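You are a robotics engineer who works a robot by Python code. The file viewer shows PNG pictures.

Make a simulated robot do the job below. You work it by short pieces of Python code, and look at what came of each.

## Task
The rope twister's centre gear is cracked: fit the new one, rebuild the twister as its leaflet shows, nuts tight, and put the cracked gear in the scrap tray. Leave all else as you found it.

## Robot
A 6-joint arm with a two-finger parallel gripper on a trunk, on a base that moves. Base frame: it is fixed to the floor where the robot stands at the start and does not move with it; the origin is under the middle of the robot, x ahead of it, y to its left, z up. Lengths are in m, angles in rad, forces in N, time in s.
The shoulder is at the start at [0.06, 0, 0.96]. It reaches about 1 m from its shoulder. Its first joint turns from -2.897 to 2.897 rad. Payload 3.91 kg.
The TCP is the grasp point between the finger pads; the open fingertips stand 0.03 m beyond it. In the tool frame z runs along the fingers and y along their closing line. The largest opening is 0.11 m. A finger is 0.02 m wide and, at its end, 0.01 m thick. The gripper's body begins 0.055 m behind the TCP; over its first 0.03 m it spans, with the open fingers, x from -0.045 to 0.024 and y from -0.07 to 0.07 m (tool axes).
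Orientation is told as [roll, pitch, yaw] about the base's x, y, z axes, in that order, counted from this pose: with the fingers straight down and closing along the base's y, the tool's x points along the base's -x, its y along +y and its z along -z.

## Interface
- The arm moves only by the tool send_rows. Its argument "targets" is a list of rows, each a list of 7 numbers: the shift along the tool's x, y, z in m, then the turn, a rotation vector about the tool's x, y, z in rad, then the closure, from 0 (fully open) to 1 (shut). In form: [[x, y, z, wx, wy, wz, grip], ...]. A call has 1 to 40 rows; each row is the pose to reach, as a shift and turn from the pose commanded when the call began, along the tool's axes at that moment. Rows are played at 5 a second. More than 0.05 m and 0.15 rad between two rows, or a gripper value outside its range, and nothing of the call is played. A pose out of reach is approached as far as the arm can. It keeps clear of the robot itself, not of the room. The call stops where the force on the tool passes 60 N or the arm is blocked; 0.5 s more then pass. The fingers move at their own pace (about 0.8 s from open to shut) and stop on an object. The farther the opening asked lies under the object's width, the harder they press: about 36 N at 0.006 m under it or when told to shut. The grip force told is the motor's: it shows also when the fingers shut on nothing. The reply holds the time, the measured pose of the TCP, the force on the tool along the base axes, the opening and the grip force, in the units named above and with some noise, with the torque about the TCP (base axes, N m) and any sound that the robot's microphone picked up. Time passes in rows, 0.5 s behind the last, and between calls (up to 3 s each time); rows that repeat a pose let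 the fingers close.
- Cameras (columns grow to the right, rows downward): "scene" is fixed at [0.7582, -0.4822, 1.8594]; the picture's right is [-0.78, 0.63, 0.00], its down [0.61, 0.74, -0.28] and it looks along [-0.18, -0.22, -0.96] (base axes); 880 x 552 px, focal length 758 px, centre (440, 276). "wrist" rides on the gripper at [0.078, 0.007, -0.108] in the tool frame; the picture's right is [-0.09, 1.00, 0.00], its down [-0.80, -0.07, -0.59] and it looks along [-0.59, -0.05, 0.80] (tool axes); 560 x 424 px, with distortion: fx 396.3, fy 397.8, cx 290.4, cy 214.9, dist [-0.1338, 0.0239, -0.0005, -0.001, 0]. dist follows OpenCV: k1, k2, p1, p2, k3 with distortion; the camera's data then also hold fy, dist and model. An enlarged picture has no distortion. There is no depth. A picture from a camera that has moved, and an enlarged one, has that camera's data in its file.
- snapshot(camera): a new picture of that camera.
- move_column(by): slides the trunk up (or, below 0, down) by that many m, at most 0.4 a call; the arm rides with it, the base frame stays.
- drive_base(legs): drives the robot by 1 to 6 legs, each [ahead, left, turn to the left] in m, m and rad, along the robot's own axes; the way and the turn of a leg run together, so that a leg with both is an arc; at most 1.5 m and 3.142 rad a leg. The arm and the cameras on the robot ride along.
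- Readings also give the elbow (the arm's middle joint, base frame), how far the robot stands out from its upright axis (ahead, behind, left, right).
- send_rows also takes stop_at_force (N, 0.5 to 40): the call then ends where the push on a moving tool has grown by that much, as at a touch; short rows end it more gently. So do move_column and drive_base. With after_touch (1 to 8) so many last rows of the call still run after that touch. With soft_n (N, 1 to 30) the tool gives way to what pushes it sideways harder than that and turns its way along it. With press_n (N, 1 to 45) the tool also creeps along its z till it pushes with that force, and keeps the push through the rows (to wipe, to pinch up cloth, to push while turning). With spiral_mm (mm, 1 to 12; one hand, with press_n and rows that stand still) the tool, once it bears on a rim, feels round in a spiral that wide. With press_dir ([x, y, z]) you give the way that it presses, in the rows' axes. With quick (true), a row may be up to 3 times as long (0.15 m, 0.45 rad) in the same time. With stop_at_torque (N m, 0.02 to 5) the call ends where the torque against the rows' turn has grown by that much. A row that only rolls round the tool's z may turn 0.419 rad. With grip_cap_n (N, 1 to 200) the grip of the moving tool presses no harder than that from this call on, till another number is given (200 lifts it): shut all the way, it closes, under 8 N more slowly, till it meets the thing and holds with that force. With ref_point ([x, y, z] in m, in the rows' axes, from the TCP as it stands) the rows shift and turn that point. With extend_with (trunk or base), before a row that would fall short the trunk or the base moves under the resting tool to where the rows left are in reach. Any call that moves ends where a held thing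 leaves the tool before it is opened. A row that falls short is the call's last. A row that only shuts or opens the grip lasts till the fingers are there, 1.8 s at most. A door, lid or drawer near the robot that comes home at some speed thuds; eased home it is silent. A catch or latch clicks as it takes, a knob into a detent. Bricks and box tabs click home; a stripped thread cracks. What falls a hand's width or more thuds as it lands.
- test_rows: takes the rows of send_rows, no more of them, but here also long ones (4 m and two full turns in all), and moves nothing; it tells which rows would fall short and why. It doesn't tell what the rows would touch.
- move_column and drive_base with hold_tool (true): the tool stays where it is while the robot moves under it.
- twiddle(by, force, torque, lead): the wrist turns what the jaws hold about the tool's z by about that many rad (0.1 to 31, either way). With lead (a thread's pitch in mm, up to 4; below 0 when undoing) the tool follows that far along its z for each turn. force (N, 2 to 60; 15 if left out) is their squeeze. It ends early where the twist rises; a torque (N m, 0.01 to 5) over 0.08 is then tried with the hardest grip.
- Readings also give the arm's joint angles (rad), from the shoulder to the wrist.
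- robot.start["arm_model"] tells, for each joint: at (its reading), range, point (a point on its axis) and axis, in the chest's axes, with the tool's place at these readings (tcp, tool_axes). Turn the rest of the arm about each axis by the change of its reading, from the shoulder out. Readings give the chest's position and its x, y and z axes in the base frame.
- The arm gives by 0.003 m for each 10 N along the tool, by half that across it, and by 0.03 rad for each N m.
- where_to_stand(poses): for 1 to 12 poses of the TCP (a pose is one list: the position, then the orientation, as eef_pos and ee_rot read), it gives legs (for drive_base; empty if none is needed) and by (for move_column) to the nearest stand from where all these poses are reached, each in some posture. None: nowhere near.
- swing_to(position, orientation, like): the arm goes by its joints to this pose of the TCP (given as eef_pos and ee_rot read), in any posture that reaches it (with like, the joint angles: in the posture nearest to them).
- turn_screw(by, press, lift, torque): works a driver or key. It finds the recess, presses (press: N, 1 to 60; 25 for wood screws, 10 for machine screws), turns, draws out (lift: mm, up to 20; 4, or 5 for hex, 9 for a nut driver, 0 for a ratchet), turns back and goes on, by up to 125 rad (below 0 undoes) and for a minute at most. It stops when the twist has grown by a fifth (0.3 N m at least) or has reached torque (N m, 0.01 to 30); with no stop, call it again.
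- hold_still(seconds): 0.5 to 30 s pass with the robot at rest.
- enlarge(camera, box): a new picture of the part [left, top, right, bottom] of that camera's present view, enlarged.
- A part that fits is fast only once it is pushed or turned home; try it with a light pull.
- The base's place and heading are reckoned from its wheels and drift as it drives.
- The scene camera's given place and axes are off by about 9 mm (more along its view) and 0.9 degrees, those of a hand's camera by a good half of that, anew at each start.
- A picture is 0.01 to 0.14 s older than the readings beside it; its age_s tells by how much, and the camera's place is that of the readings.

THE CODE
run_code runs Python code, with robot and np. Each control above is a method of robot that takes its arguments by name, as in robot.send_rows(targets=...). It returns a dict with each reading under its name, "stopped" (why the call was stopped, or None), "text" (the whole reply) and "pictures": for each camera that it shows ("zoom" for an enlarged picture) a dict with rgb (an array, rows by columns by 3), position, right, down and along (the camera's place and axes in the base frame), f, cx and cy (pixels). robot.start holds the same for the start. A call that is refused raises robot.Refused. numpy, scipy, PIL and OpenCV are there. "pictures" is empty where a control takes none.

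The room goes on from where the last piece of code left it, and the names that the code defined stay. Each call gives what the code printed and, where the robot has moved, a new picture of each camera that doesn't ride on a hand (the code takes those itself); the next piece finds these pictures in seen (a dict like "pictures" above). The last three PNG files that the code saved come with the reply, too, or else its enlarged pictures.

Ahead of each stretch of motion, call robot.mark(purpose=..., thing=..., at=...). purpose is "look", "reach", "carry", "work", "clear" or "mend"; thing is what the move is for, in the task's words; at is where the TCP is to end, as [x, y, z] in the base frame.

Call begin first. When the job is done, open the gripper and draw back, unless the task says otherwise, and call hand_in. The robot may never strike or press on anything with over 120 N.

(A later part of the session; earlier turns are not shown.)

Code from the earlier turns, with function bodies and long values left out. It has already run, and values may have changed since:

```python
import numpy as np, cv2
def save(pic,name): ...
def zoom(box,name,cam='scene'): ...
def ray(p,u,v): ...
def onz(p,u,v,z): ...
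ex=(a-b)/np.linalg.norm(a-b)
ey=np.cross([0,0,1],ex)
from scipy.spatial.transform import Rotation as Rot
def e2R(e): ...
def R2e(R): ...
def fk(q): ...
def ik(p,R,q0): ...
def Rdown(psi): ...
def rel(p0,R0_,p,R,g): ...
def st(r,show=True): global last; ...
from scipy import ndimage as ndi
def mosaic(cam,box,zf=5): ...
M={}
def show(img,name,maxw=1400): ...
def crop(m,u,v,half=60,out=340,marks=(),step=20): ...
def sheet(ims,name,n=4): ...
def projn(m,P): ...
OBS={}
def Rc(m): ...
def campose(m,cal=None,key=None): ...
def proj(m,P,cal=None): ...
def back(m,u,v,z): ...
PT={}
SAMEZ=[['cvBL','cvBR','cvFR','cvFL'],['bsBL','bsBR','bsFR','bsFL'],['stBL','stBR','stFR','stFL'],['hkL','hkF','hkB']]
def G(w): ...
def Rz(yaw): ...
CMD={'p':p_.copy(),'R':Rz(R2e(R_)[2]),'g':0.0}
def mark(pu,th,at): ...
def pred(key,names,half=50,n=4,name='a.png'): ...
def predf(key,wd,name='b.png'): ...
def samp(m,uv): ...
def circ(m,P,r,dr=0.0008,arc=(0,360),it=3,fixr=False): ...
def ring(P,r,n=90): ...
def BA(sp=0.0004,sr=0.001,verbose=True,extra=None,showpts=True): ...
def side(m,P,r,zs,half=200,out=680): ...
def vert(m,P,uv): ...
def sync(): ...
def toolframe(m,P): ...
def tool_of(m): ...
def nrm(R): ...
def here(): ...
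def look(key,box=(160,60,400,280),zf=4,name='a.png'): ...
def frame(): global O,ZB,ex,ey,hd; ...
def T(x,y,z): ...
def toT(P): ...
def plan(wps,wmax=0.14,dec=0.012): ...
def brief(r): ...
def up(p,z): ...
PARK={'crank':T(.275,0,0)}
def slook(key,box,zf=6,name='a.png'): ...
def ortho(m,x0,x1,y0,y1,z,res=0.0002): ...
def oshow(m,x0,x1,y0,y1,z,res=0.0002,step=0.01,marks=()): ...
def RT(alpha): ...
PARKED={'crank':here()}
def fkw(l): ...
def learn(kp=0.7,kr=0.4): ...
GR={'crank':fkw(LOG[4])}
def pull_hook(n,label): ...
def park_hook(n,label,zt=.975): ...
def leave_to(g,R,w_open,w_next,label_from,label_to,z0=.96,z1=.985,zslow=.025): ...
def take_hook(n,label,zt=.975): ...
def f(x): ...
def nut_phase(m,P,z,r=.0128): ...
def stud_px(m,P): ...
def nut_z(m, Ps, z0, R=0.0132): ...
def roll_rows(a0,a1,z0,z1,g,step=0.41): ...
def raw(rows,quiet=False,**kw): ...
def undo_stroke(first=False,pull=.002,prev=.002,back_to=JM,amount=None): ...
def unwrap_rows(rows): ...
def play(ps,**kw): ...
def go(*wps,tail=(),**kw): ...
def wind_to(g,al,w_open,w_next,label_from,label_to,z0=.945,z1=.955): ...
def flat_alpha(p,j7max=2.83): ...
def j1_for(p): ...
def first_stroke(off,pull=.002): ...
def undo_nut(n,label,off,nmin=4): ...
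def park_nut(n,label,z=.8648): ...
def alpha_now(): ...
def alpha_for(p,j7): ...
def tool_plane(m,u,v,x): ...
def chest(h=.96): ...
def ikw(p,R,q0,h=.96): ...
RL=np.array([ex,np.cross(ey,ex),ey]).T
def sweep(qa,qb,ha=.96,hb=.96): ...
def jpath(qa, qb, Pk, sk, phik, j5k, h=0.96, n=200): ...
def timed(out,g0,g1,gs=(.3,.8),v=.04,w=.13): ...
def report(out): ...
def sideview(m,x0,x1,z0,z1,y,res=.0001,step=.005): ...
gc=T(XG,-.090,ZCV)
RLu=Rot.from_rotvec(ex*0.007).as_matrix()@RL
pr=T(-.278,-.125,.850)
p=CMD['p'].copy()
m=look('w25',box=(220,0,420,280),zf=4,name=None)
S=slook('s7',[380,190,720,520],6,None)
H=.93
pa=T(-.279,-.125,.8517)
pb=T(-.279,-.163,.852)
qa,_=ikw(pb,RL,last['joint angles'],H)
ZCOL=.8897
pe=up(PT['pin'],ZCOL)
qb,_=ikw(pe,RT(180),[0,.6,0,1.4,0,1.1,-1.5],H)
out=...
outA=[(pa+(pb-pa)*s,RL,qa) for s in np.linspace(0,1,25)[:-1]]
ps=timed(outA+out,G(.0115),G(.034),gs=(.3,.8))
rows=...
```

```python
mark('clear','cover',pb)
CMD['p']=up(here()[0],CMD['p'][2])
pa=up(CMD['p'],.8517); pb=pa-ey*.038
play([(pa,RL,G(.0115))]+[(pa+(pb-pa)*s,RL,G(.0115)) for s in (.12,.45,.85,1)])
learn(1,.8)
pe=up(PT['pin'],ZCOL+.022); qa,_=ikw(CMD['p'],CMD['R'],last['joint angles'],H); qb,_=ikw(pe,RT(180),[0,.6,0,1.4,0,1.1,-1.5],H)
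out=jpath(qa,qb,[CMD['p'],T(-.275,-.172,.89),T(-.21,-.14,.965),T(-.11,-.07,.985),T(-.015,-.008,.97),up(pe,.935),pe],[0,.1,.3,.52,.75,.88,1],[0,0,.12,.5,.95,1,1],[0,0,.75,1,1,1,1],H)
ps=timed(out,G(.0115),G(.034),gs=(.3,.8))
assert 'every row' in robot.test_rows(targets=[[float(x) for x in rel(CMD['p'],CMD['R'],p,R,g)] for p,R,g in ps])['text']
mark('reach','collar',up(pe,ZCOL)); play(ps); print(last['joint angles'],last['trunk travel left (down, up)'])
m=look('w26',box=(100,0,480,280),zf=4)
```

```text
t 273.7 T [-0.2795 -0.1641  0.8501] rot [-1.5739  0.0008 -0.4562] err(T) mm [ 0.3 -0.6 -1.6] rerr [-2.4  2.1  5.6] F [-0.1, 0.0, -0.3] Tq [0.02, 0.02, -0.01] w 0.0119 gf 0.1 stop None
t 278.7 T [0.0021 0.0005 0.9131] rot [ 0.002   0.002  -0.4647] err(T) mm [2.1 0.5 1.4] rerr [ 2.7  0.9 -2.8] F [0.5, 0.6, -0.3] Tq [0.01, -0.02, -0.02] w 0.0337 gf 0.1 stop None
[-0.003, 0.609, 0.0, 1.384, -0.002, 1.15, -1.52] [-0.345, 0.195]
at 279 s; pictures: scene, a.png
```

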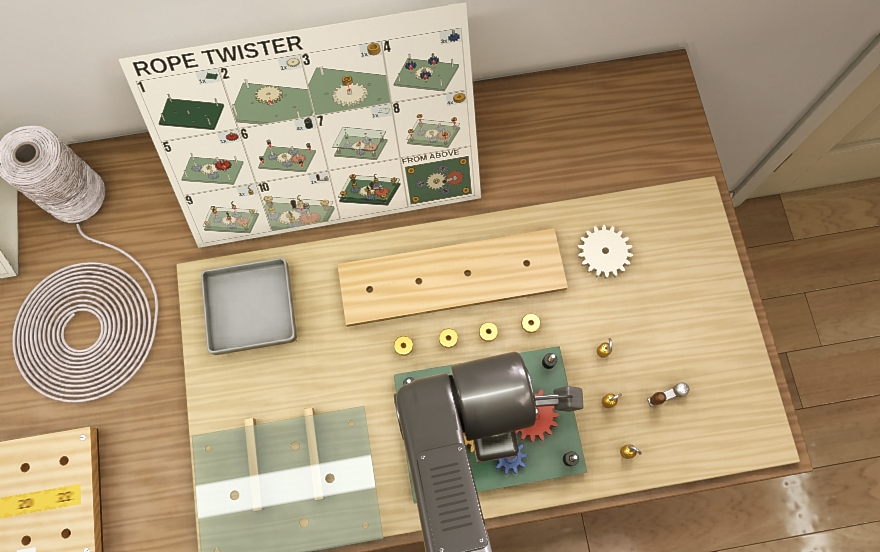

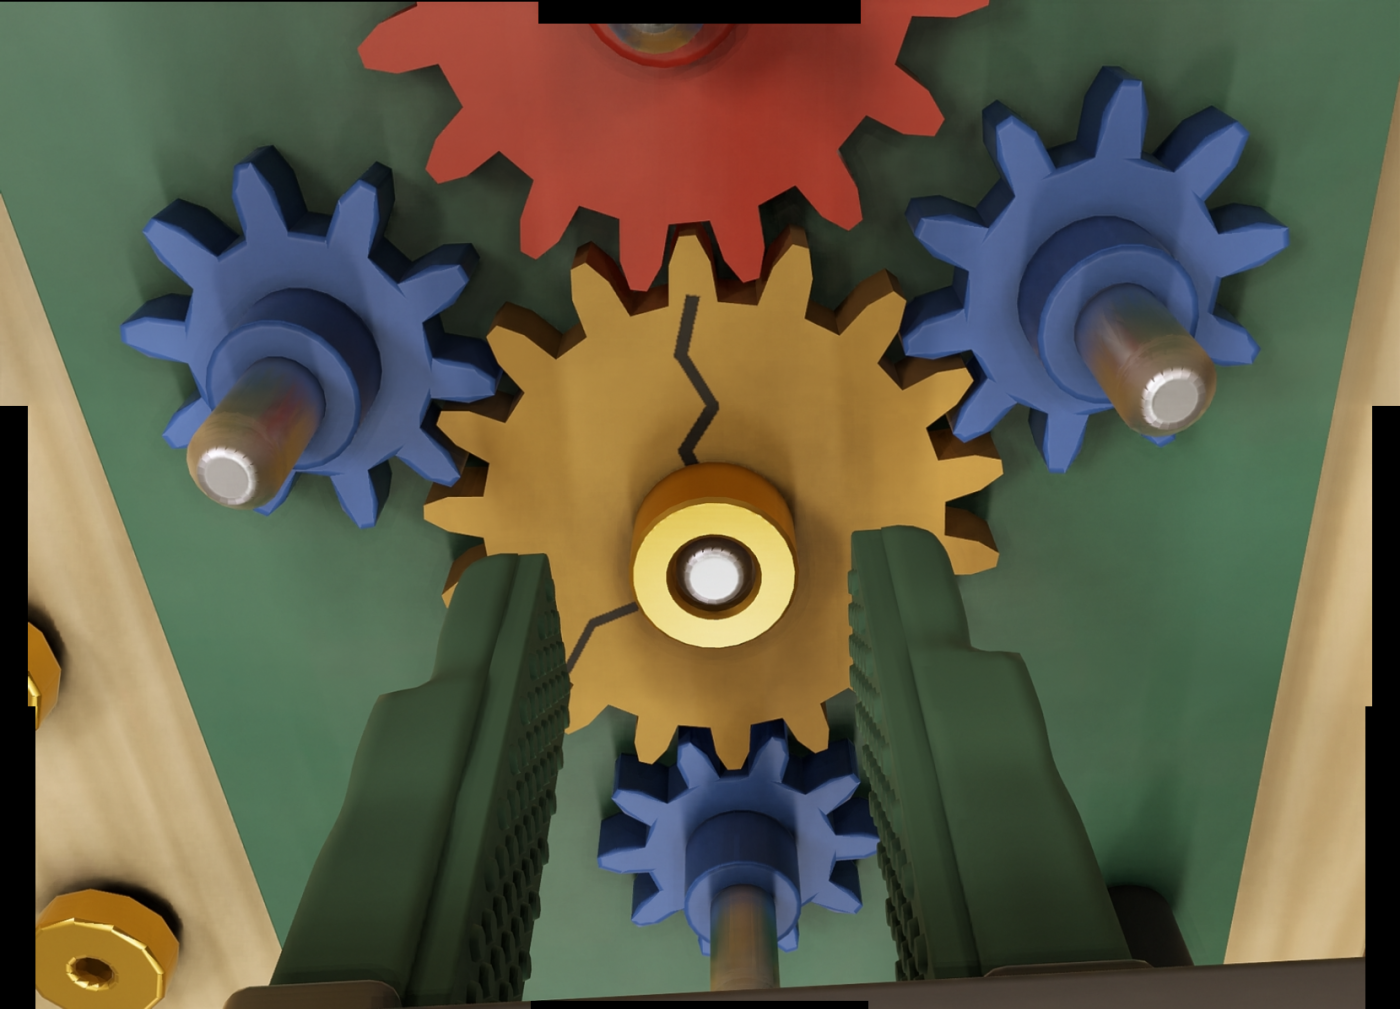

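```python
for n,h in (('shB','hkB'),('shF','hkF'),('shL','hkL'),('shR','hub')): PT[n]=up(PT[h],.8937)
SAMEZ.append(['shB','shF','shL','shR'])
def blob(m,P,r=.0045,thr=.72):
    # centre of the bright flat tip near P
    xs=np.arange(-r,r,.00005); X,Y=np.meshgrid(xs,xs); I=samp(m,proj(m,np.array(P)+np.stack([X,Y,0*X],-1))).min(-1)
    I=ndi.gaussian_filter(I,2); lo_,hi_=np.percentile(I,[25,90]); lab,n=ndi.label(I>lo_+thr*(hi_-lo_)); k=np.argmax(np.bincount(lab.ravel())[1:])+1
    mk=ndi.binary_fill_holes(lab==k); return np.array(P)+[X[mk].mean(),Y[mk].mean(),0],np.sqrt(mk.sum()/np.pi)*.00005
OBS['s7']={}
for n in ('shB','shF','shL','shR','pin','stBL','stBR','stFL','stFR'):
    Q,r=blob(M['s7'],PT[n],r=.0045 if n[1]!='t' else .003); OBS['s7'][n]=tuple(proj(M['s7'],Q)); print(n,toT(Q),round(r,5))
OBS['w26']={}
for n in ('shB','shF'):
    Q,r=blob(m,PT[n]); OBS['w26'][n]=tuple(proj(m,Q)); print(n,toT(Q),r)
Qc,r,e=circ(m,up(PT['pin'],.8698),.0105,dr=.0015,arc=(0,360)); print('collar',toT(Qc),r,e,toolframe(m,Qc)*1e3)
Q,r=blob(m,PT['pin']); OBS['w26']['pin']=tuple(proj(m,Q)); print('pin',toT(Q),r)
BA(sp=.0005,sr=.001,showpts=False); frame()
for n in ('shB','shF','shL','shR','pin','stBR'): print(n,toT(PT[n]))
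pred('w26',['shB','shF','pin'],half=60,n=3,name='a.png')
```

```text
shB [0.0282 0.0484 0.8937] 0.00272
shF [ 0.0284 -0.0484  0.8937] 0.00273
shL [-0.056  -0.0001  0.8937] 0.00273
shR [ 0.0678 -0.0003  0.8937] 0.00273
pin [ 0.     -0.0002  0.87  ] 0.00356
stBL [-0.085   0.0645  0.8963] 0.00197
stBR [0.1048 0.0648 0.8964] 0.00195
stFL [-0.0849 -0.0653  0.8963] 0.00197
stFR [ 0.1049 -0.0651  0.8963] 0.00194
shB [0.0287 0.0479 0.8937] 0.002838383909782421
shF [ 0.0289 -0.0483  0.8937] 0.002830382317025485
collar [ 0.0001 -0.0005  0.8698] 0.010369243104081551 0.015990202191203978 [-2.066   0.9629 43.2609]
pin [ 0.0005 -0.0004  0.87  ] 0.003384902414130361
cost 47.00634290526319 123 fw [0.0096 0.0007]
w [ 0.0008 -0.     -0.0029  0.007   0.004  -0.0054] [0.0003 0.0003 0.0004 0.0013 0.0017 0.0014]
s [ 0.0283 -0.0078  0.0099 -0.0031 -0.0004  0.051 ] [0.0025 0.0023 0.0016 0.0023 0.0025 0.0014]
w1 [-0.12 -0.25 -0.29  0.18  0.17  0.42]
w2 [ 0.13  0.26 -0.58  0.24  0.04  0.4 ]
w3 [ 0.09  0.42 -0.08  0.22 -0.11  0.49]
w6 [-0.01  0.56 -0.12  0.03 -0.   -0.  ]
w8 [-0.05  0.1   0.07 -0.06  0.2  -0.35]
w9 [-0.47 -0.35  0.36 -0.01  0.02 -0.  ]
w10 [-0.12  0.35  0.06  0.08  0.13 -0.15]
w17 [ 0.09 -0.31  0.2  -0.14 -0.16 -0.07]
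w15 [ 0.13  0.02  0.07  0.15 -0.07 -0.15]
w19 [ 0.25 -0.51 -0.06 -0.18  0.02 -0.05]
w26 [ 0.08 -0.28  0.36 -0.06 -0.05 -0.15]
shB [0.0282 0.0485 0.8934]
shF [ 0.0283 -0.0483  0.8934]
shL [-0.056   0.      0.8934]
shR [ 0.0678 -0.0003  0.8934]
pin [0.   0.   0.87]
stBR [0.1049 0.0647 0.8963]
shB 269.5 561.9
shF 1385.8 470.8
pin 843.8 682.7
at 279 s; pictures: a.png
```

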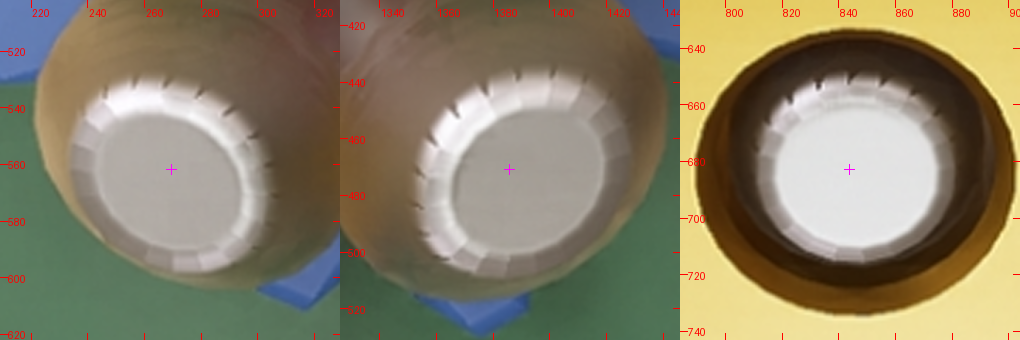

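```python
learn(1,.5)
g=up(Qc,ZCOL); mark('reach','collar',g)
go(dict(p=g,R=RT(180),g=G(.029),v=.012),tail=[G(.012)]); GR['collar']=here()
m=look('w27',name=None)
mark('carry','collar',T(-.135,.10,.864))
go(dict(p=g+[0,0,.016],v=.005),stop_at_force=20)
m=look('w28')
```

```text
t 280.4 T [0.     0.0003 0.8894] rot [-0.002   0.0017 -0.4656] err(T) mm [-0.1  0.7 -0.3] rerr [-1.   2.4 -4. ] F [-0.7, -0.6, 0.2] Tq [-0.03, -0.02, 0.01] w 0.0209 gf 33.3 stop None
t 281.7 T [ 0.0001 -0.0012  0.9053] rot [ 0.0001  0.0019 -0.4656] err(T) mm [ 0.  -0.8 -0.4] rerr [ 0.9  1.6 -4.1] F [0.1, 0.4, -1.1] Tq [0.01, 0.0, -0.01] w 0.0209 gf 32.4 stop None
at 282 s; pictures: scene, a.png
```

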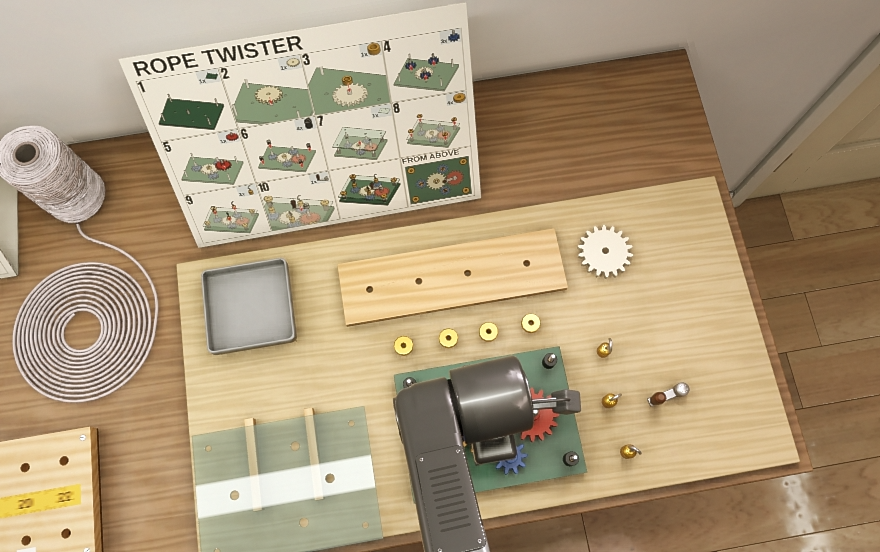

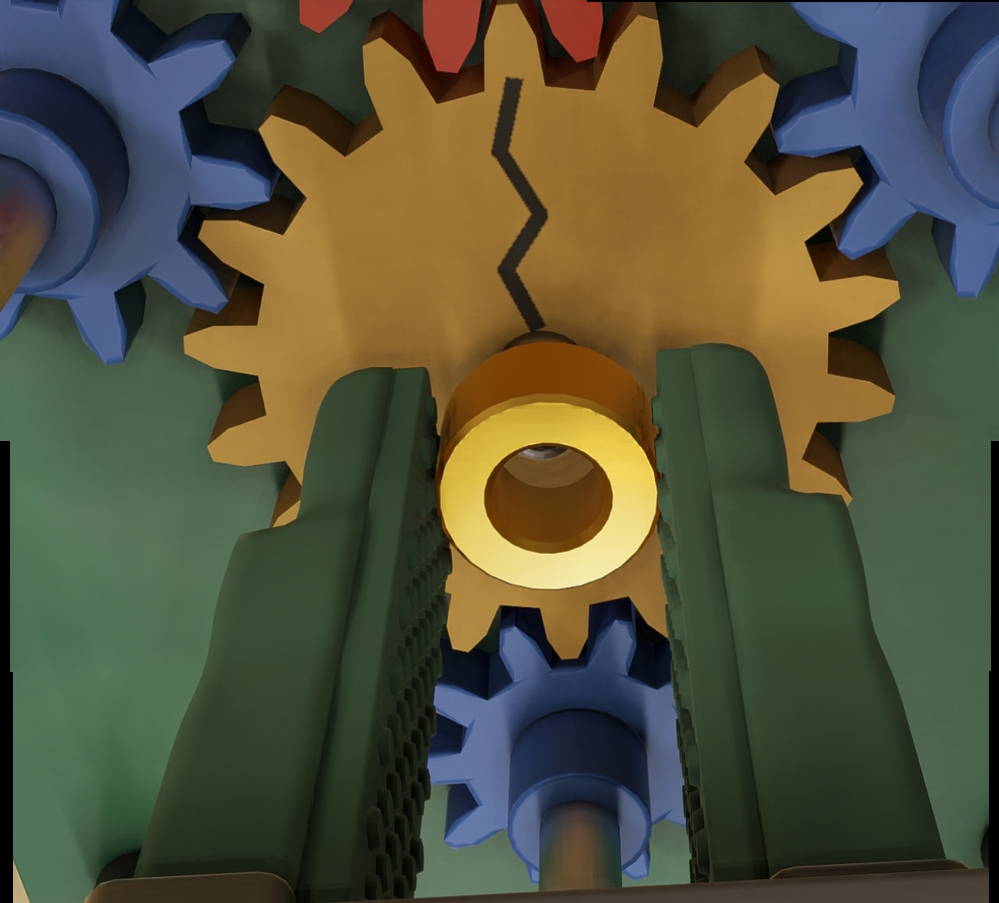

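```python
learn(.6,.5)
PARK['collar']=T(-.135,.10,0); pk=up(PARK['collar'],.8642); p0=CMD['p'].copy()
go(dict(p=up(p0,.955),R=RT(180),v=.025,r=.02),dict(p=up(pk,.95),r=.025),dict(p=pk+[0,0,.01],v=.03),dict(p=pk,v=.005)); PARKED['collar']=here()
assert abs(last['force'][2])<8
learn(.5,.3)
XO=-.0078
leave_to(T(XO,0,.893),RT(180),.032,.085,'collar','cracked gear',z0=.945,z1=.955,zslow=.02)
m=look('w29',box=(60,0,520,280),zf=4)
show(oshow(m,-.05,.06,-.075,.075,.8578,res=.00015),'b.png')
```

```text
t 284.4 T [-0.1361  0.098   0.8646] rot [ 0.0029 -0.0038 -0.4583] err(T) mm [-1.1 -2.   0.4] rerr [ 0.9 -4.7  3.3] F [-1.0, 0.0, -0.7] Tq [0.03, 0.0, 0.01] w 0.0209 gf 32.3 stop None
t 285.4 T [-0.1362  0.0982  0.8662] rot [ 0.0008 -0.0043 -0.4582] err(T) mm [-0.7 -0.8  1.8] rerr [-1.5 -2.8  2.3] F [-0.2, 0.3, 0.8] Tq [0.03, 0.01, 0.01] w 0.0318 gf 0.0 stop None
   >> mean force: [0.19, -0.16, -0.26]
t 287.8 T [-0.0082  0.0011  0.8939] rot [ 0.0001  0.0018 -0.4616] err(T) mm [-0.4  1.1  0.9] rerr [ 0.9  1.6 -0.1] F [-0.6, 0.5, 0.4] Tq [0.01, -0.03, 0.01] w 0.0848 gf 0.1 stop None
at 288 s; pictures: scene, a.png, b.png
```

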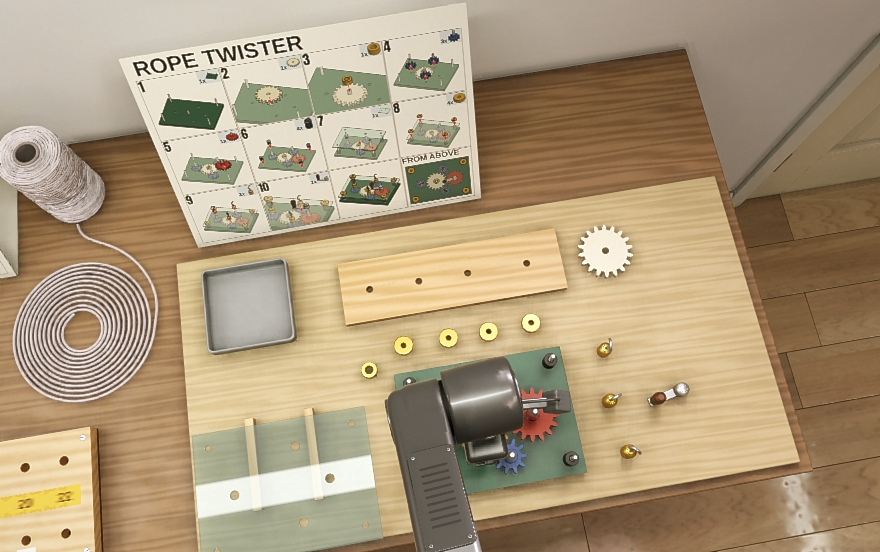

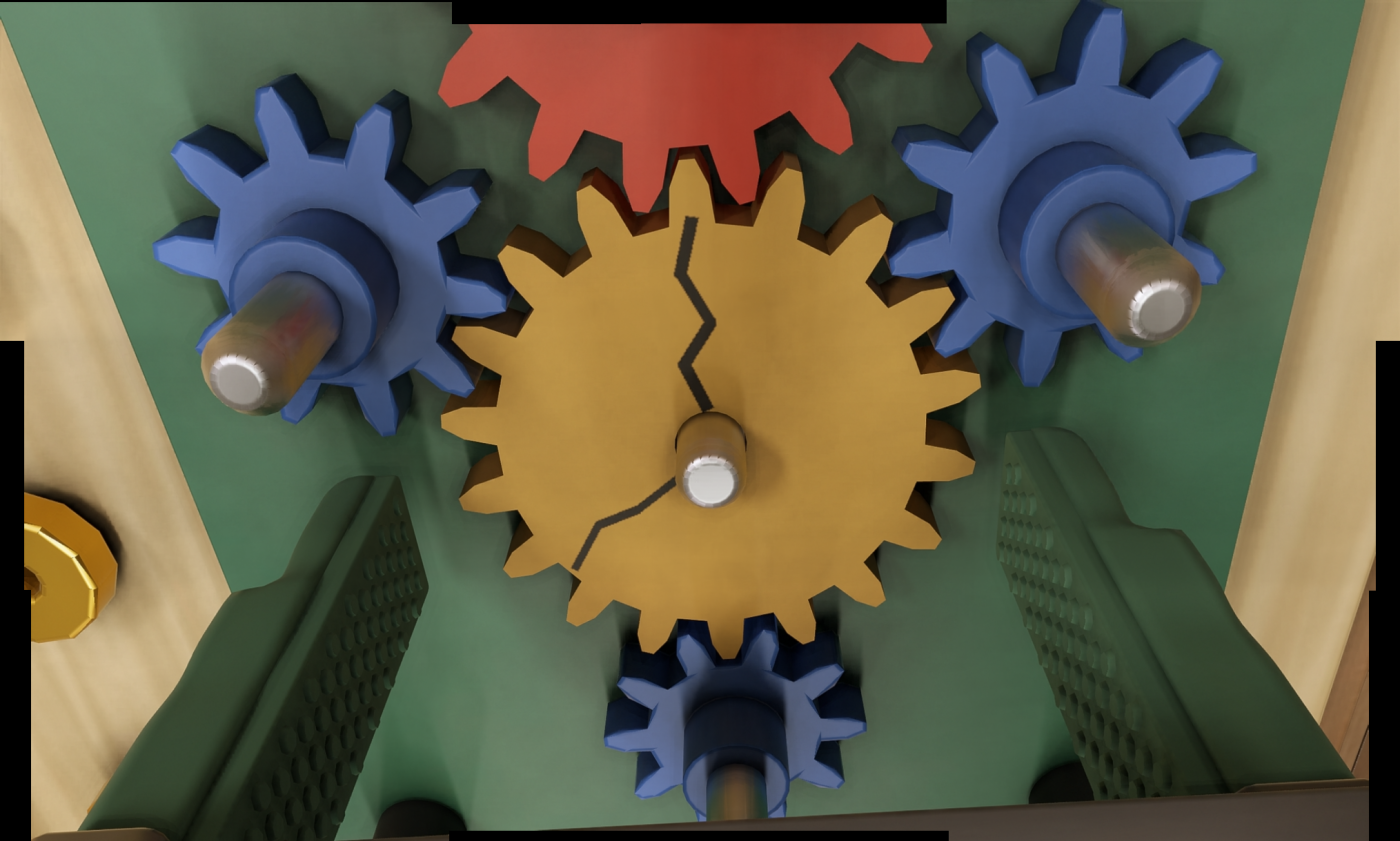

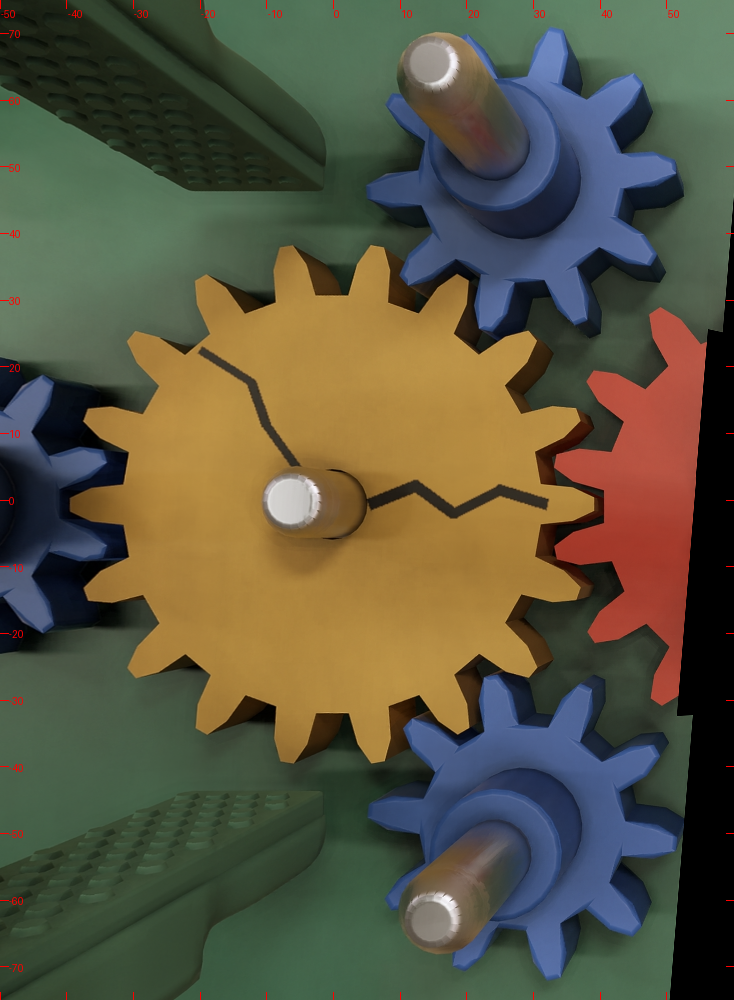

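```python
Q,r=blob(m,PT['pin']); print(toT(Q))
learn(1,.4)
g=T(XO,-.0005,.8797); mark('reach','cracked gear',g)
go(dict(p=g,R=RT(180),v=.008))
m=look('w30',box=(60,0,520,280),zf=3,name=None); show(oshow(m,-.05,.06,-.075,.075,.8578,res=.00015),'a.png')
play([(CMD['p'],CMD['R'],G(.072))]); GR['gear']=here()
m=look('w31',box=(60,0,520,280),zf=4,name=None); show(oshow(m,-.05,.06,-.075,.075,.8578,res=.00015),'b.png')
```

```text
[ 0.0002 -0.0004  0.87  ]
t 288.6 T [-0.0082 -0.0002  0.8794] rot [-0.0009  0.0017 -0.4615] err(T) mm [-0.4  0.3 -0.3] rerr [-0.1  2.   0. ] F [-0.1, -0.3, -0.4] Tq [0.03, -0.02, -0.02] w 0.0848 gf 0.1 stop None
t 289.9 T [-0.0082  0.0004  0.8801] rot [ 0.004   0.0021 -0.4616] err(T) mm [-0.4  0.9  0.4] rerr [ 4.5  0.  -0. ] F [0.0, 0.4, -0.7] Tq [-0.03, -0.02, 0.0] w 0.076 gf 21.0 stop None
   >> mean force: [0.53, 0.96, 0.06]
at 290 s; pictures: scene, a.png, b.png
```

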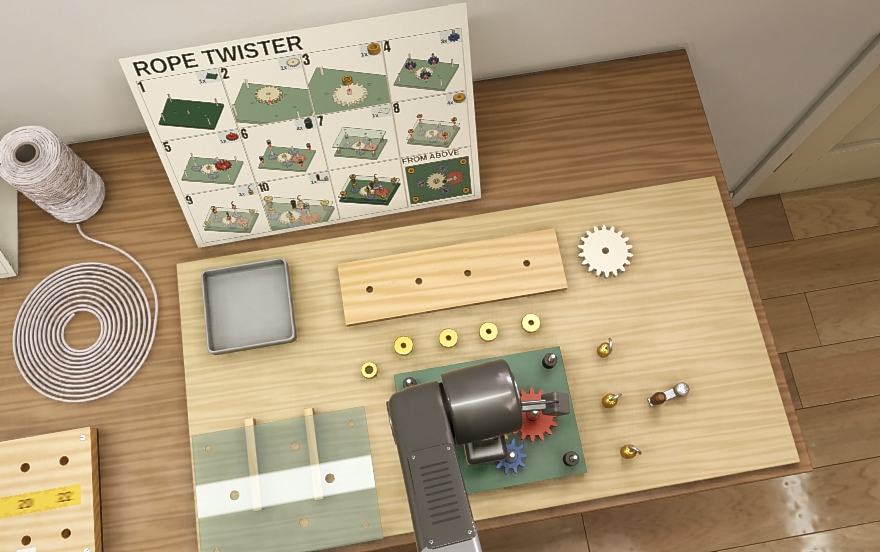

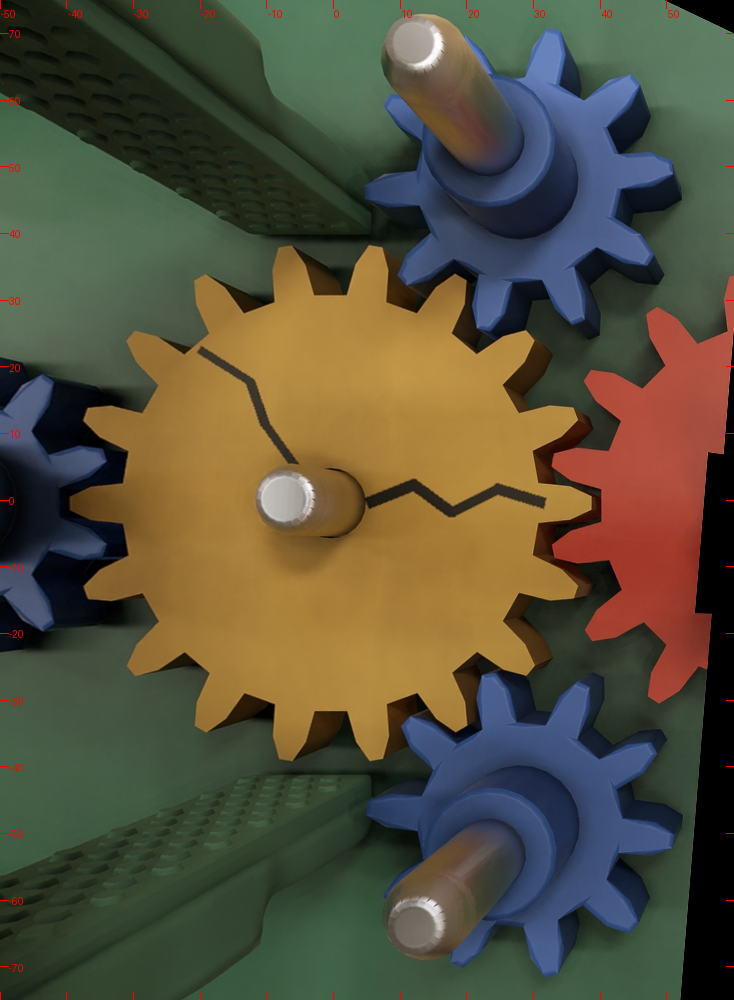

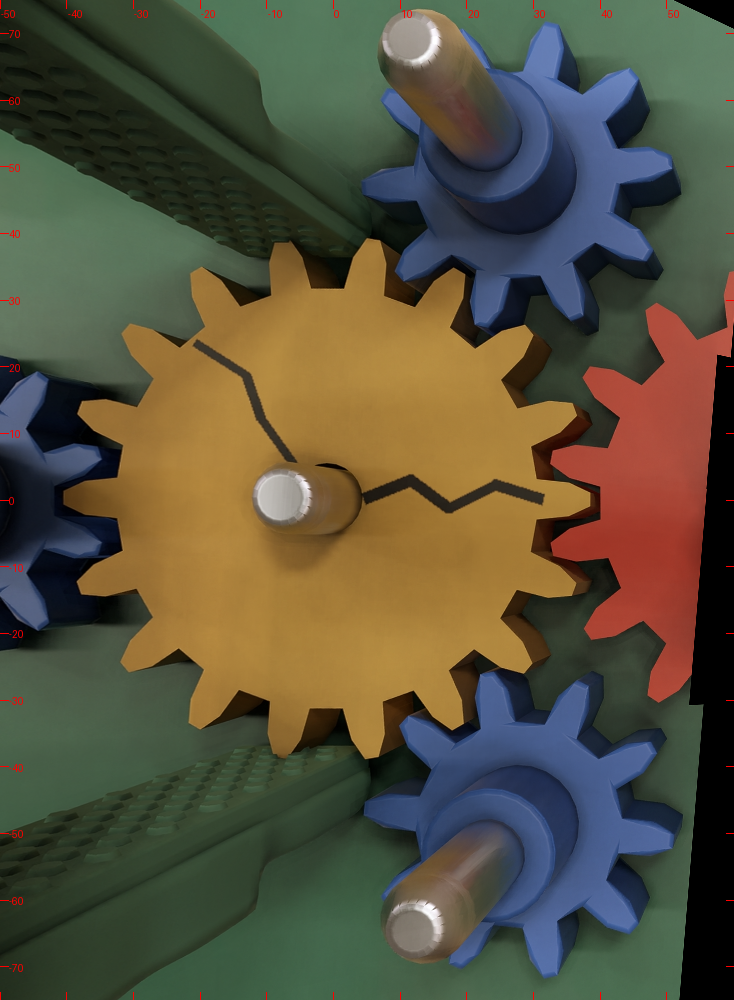

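```python
p0=CMD['p'].copy(); mark('carry','cracked gear',T(.052,.208,.882))
go(dict(p=p0+[0,0,.027],v=.005),stop_at_force=10)
m=look('w32',box=(60,0,520,280),zf=4)
for nm,(u,v) in {'h3':(651,226),'h4':(780,204),'rackBR':(841,128),'rackFR':(869,258),'rackFRb':(870,262)}.items(): print(nm,toT(back(M['s1'],u*3204/1400,v*3204/1400,.848)))
show(oshow(M['s7'],0,.18,.14,.27,.848,res=.0002),'b.png'); show(oshow(M['w14'],.02,.16,.12,.2,.848,res=.0002),'c.png')
```

```text
t 291.6 T [-0.0071 -0.0004  0.9069] rot [ 0.003   0.002  -0.4626] err(T) mm [0.7 0.1 0.2] rerr [ 3.5  0.5 -1.1] F [0.6, 0.7, -0.8] Tq [-0.03, -0.02, 0.02] w 0.076 gf 21.3 stop None
h3 [0.0196 0.2085 0.848 ]
h4 [0.1044 0.2089 0.848 ]
rackBR [0.1544 0.2533 0.848 ]
rackFR [0.1532 0.1637 0.848 ]
rackFRb [0.1533 0.161  0.848 ]
at 292 s; pictures: scene, a.png, b.png, c.png
```

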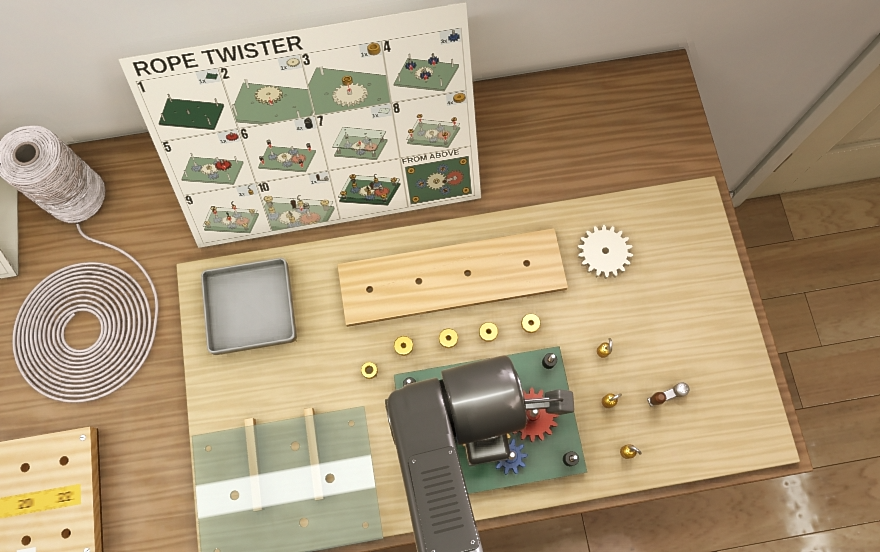

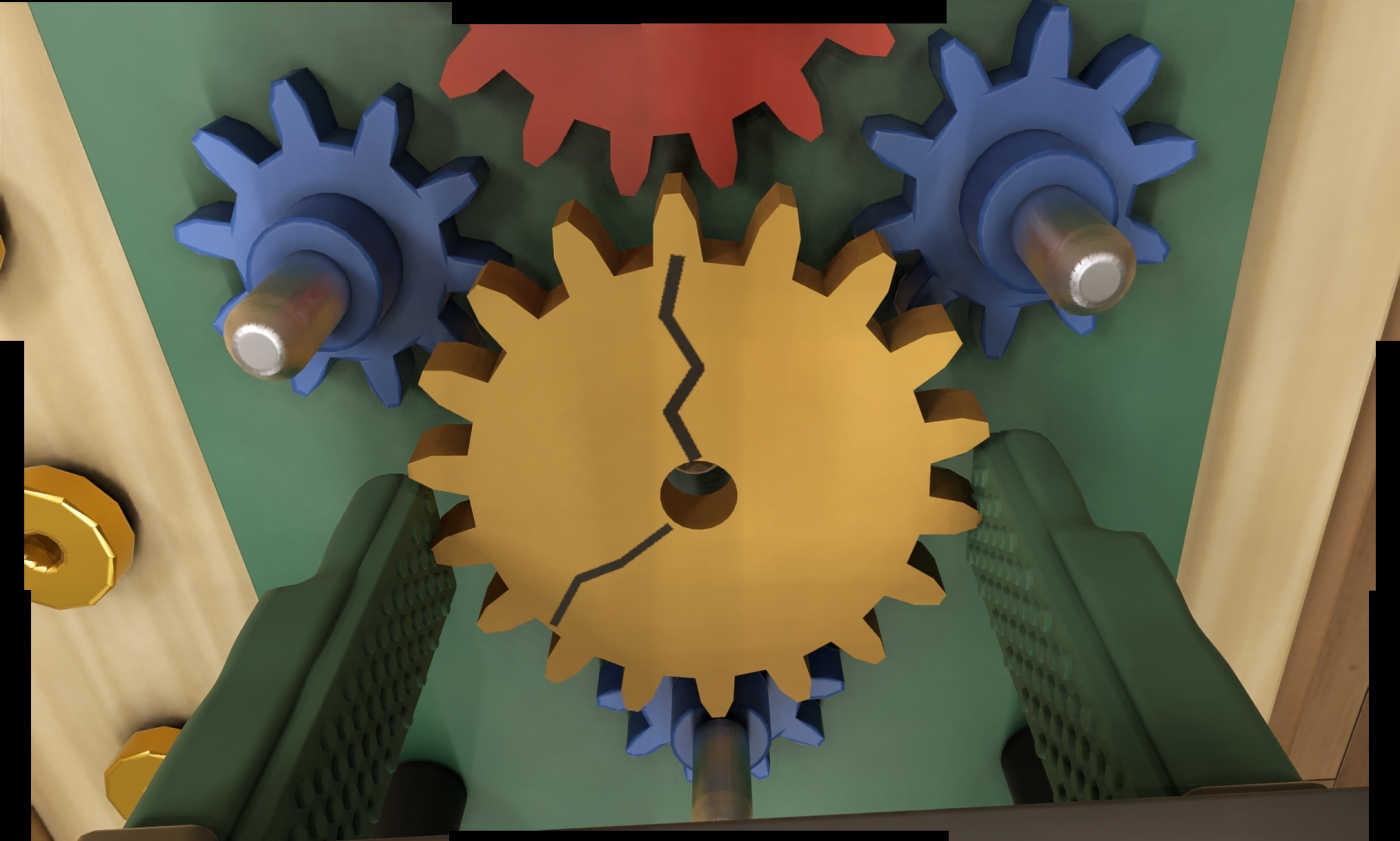

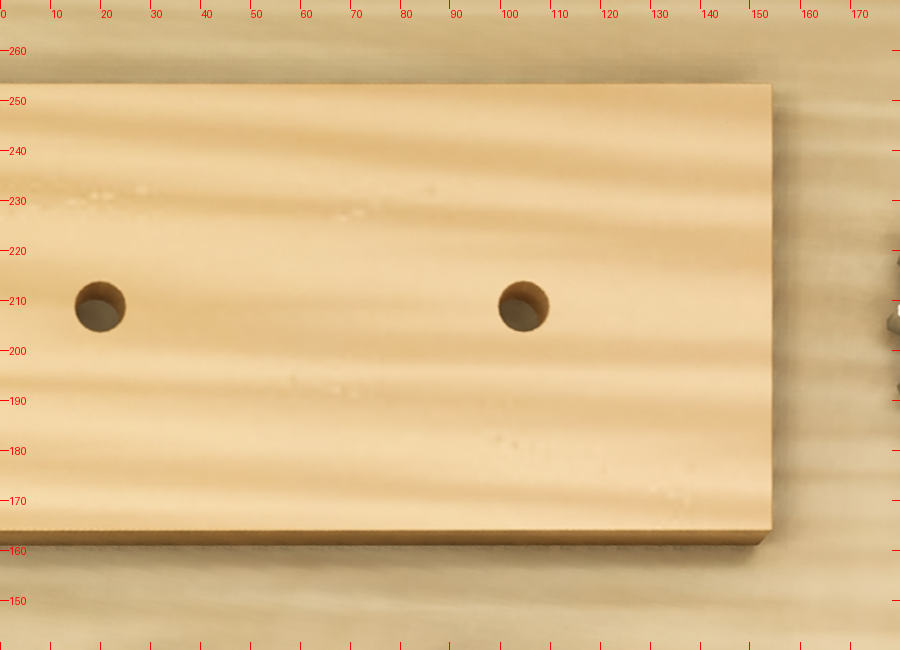

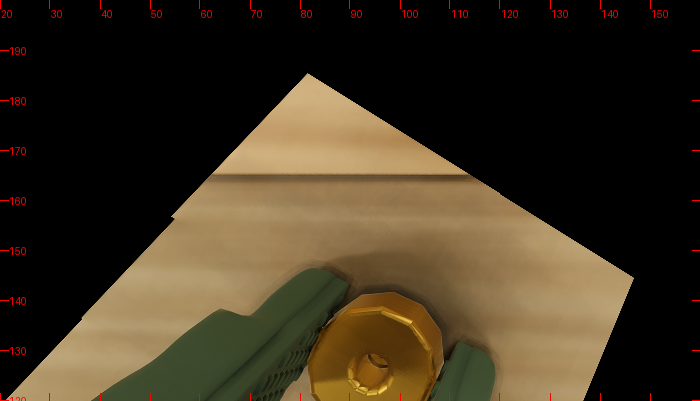

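```python
learn(.6,.4)
p0=CMD['p'].copy(); pk=T(.062+XO,.2085,.8777); PARK['old']=pk; mark('carry','cracked gear',pk)
go(dict(p=up(p0,.955),R=RT(180),v=.02,r=.015),dict(p=up(pk,.945),r=.035),dict(p=pk+[0,0,.004],v=.025))
go(dict(p=pk-[0,0,.003],v=.0015),stop_at_force=2.5); PARKED['old']=here()
S=slook('s8',[380,330,600,510],6,None); show(oshow(S,-.09,.11,-.08,.08,.8578,res=.00015),'a.png')
Qn,r,e=circ(M['s7'],T(.2202,.2098,.8425),.0052,dr=.001); print(toT(Qn),r,e)
```

```text
t 294.3 T [0.055  0.2076 0.9171] rot [-0.0004 -0.007  -0.4634] err(T) mm [ 0.8 -0.9 35.4] rerr [-3.5 -6.1 -1.8] F [-0.1, 0.3, 1.4] Tq [0.03, 0.02, 0.03] w 0.0701 gf 0.0 stop stopped in row 11: the held thing left the tool; the commanded pose is now the measured one
   >> stopped in row 11: the held thing left the tool; the commanded pose is now the measured one
t 296.5 T [0.0536 0.2104 0.9094] rot [ 0.0017 -0.0071 -0.4614] err(T) mm [-0.6  1.9 34.7] rerr [-1.6 -7.1  0.2] F [0.1, -0.3, -0.6] Tq [-0.02, 0.01, 0.04] w 0.0721 gf 0.0 stop None
[0.2202 0.2097 0.8425] 0.005211954929171475 0.02475800397672277
at 297 s; pictures: scene, a.png
```

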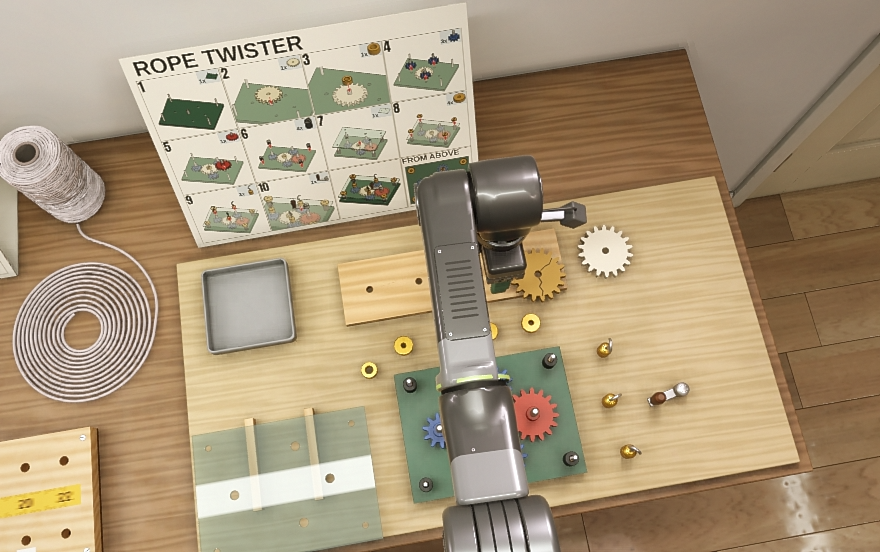

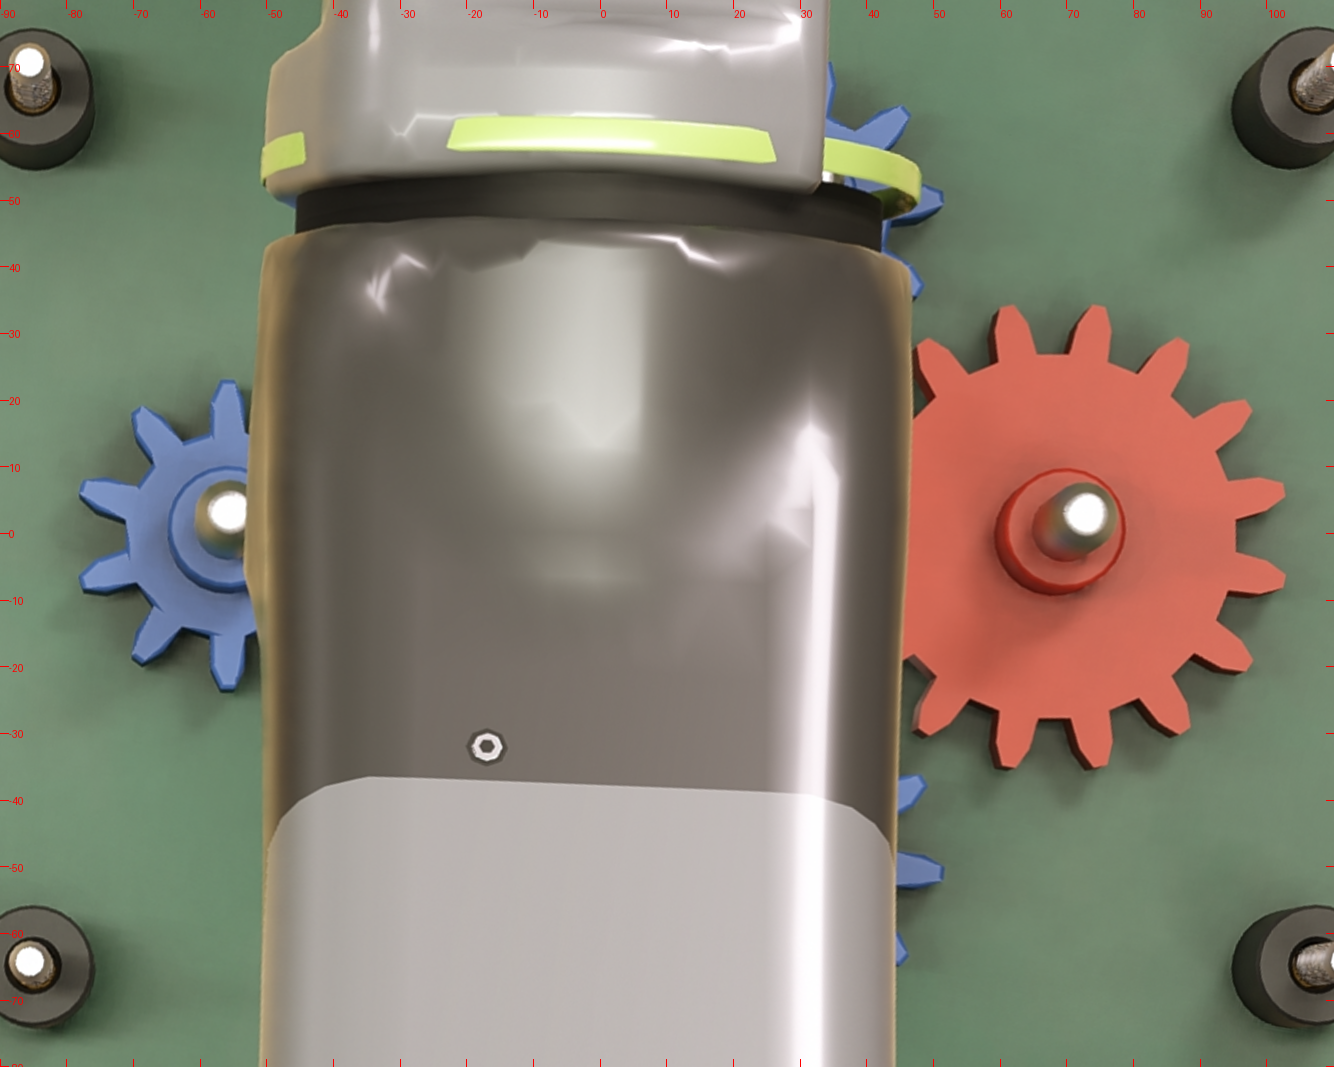

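```python
sync(); print(toT(CMD['p']),R2e(CMD['R']))
S=slook('s9',[440,200,720,420],5,None)
show(np.hstack([oshow(k_,.02,.28,.04,.27,.85,res=.0004,step=.02) for k_ in (M['s7'],S)]),'a.png')
m=look('w33',box=(0,0,560,280),zf=3,name='b.png')
def gear_fit(m,P,dr=.003,R=.0355,N=18,arc=None):
    # centre and tooth phase from the colour along a ring through the teeth
    a=np.radians(np.arange(0,360,.5)); D=np.cos(a)[:,None]*ex+np.sin(a)[:,None]*ey
    I=samp(m,proj(m,np.array(P)+D*R)); return a,I
m=M['w32']; show(oshow(m,-.05,.05,-.05,.05,m['tp'][2]-.0223,res=.00012,marks=[(toT(m['tp'])[0]+.0075+.0393*np.cos(a),toT(m['tp'])[1]+.0393*np.sin(a)) for a in np.radians(np.arange(0,360,20))]),'c.png')
```

```text
[0.0536 0.2104 0.9094] [ 0.0017 -0.0071 -0.4614]
at 297 s; pictures: a.png, b.png, c.png
```

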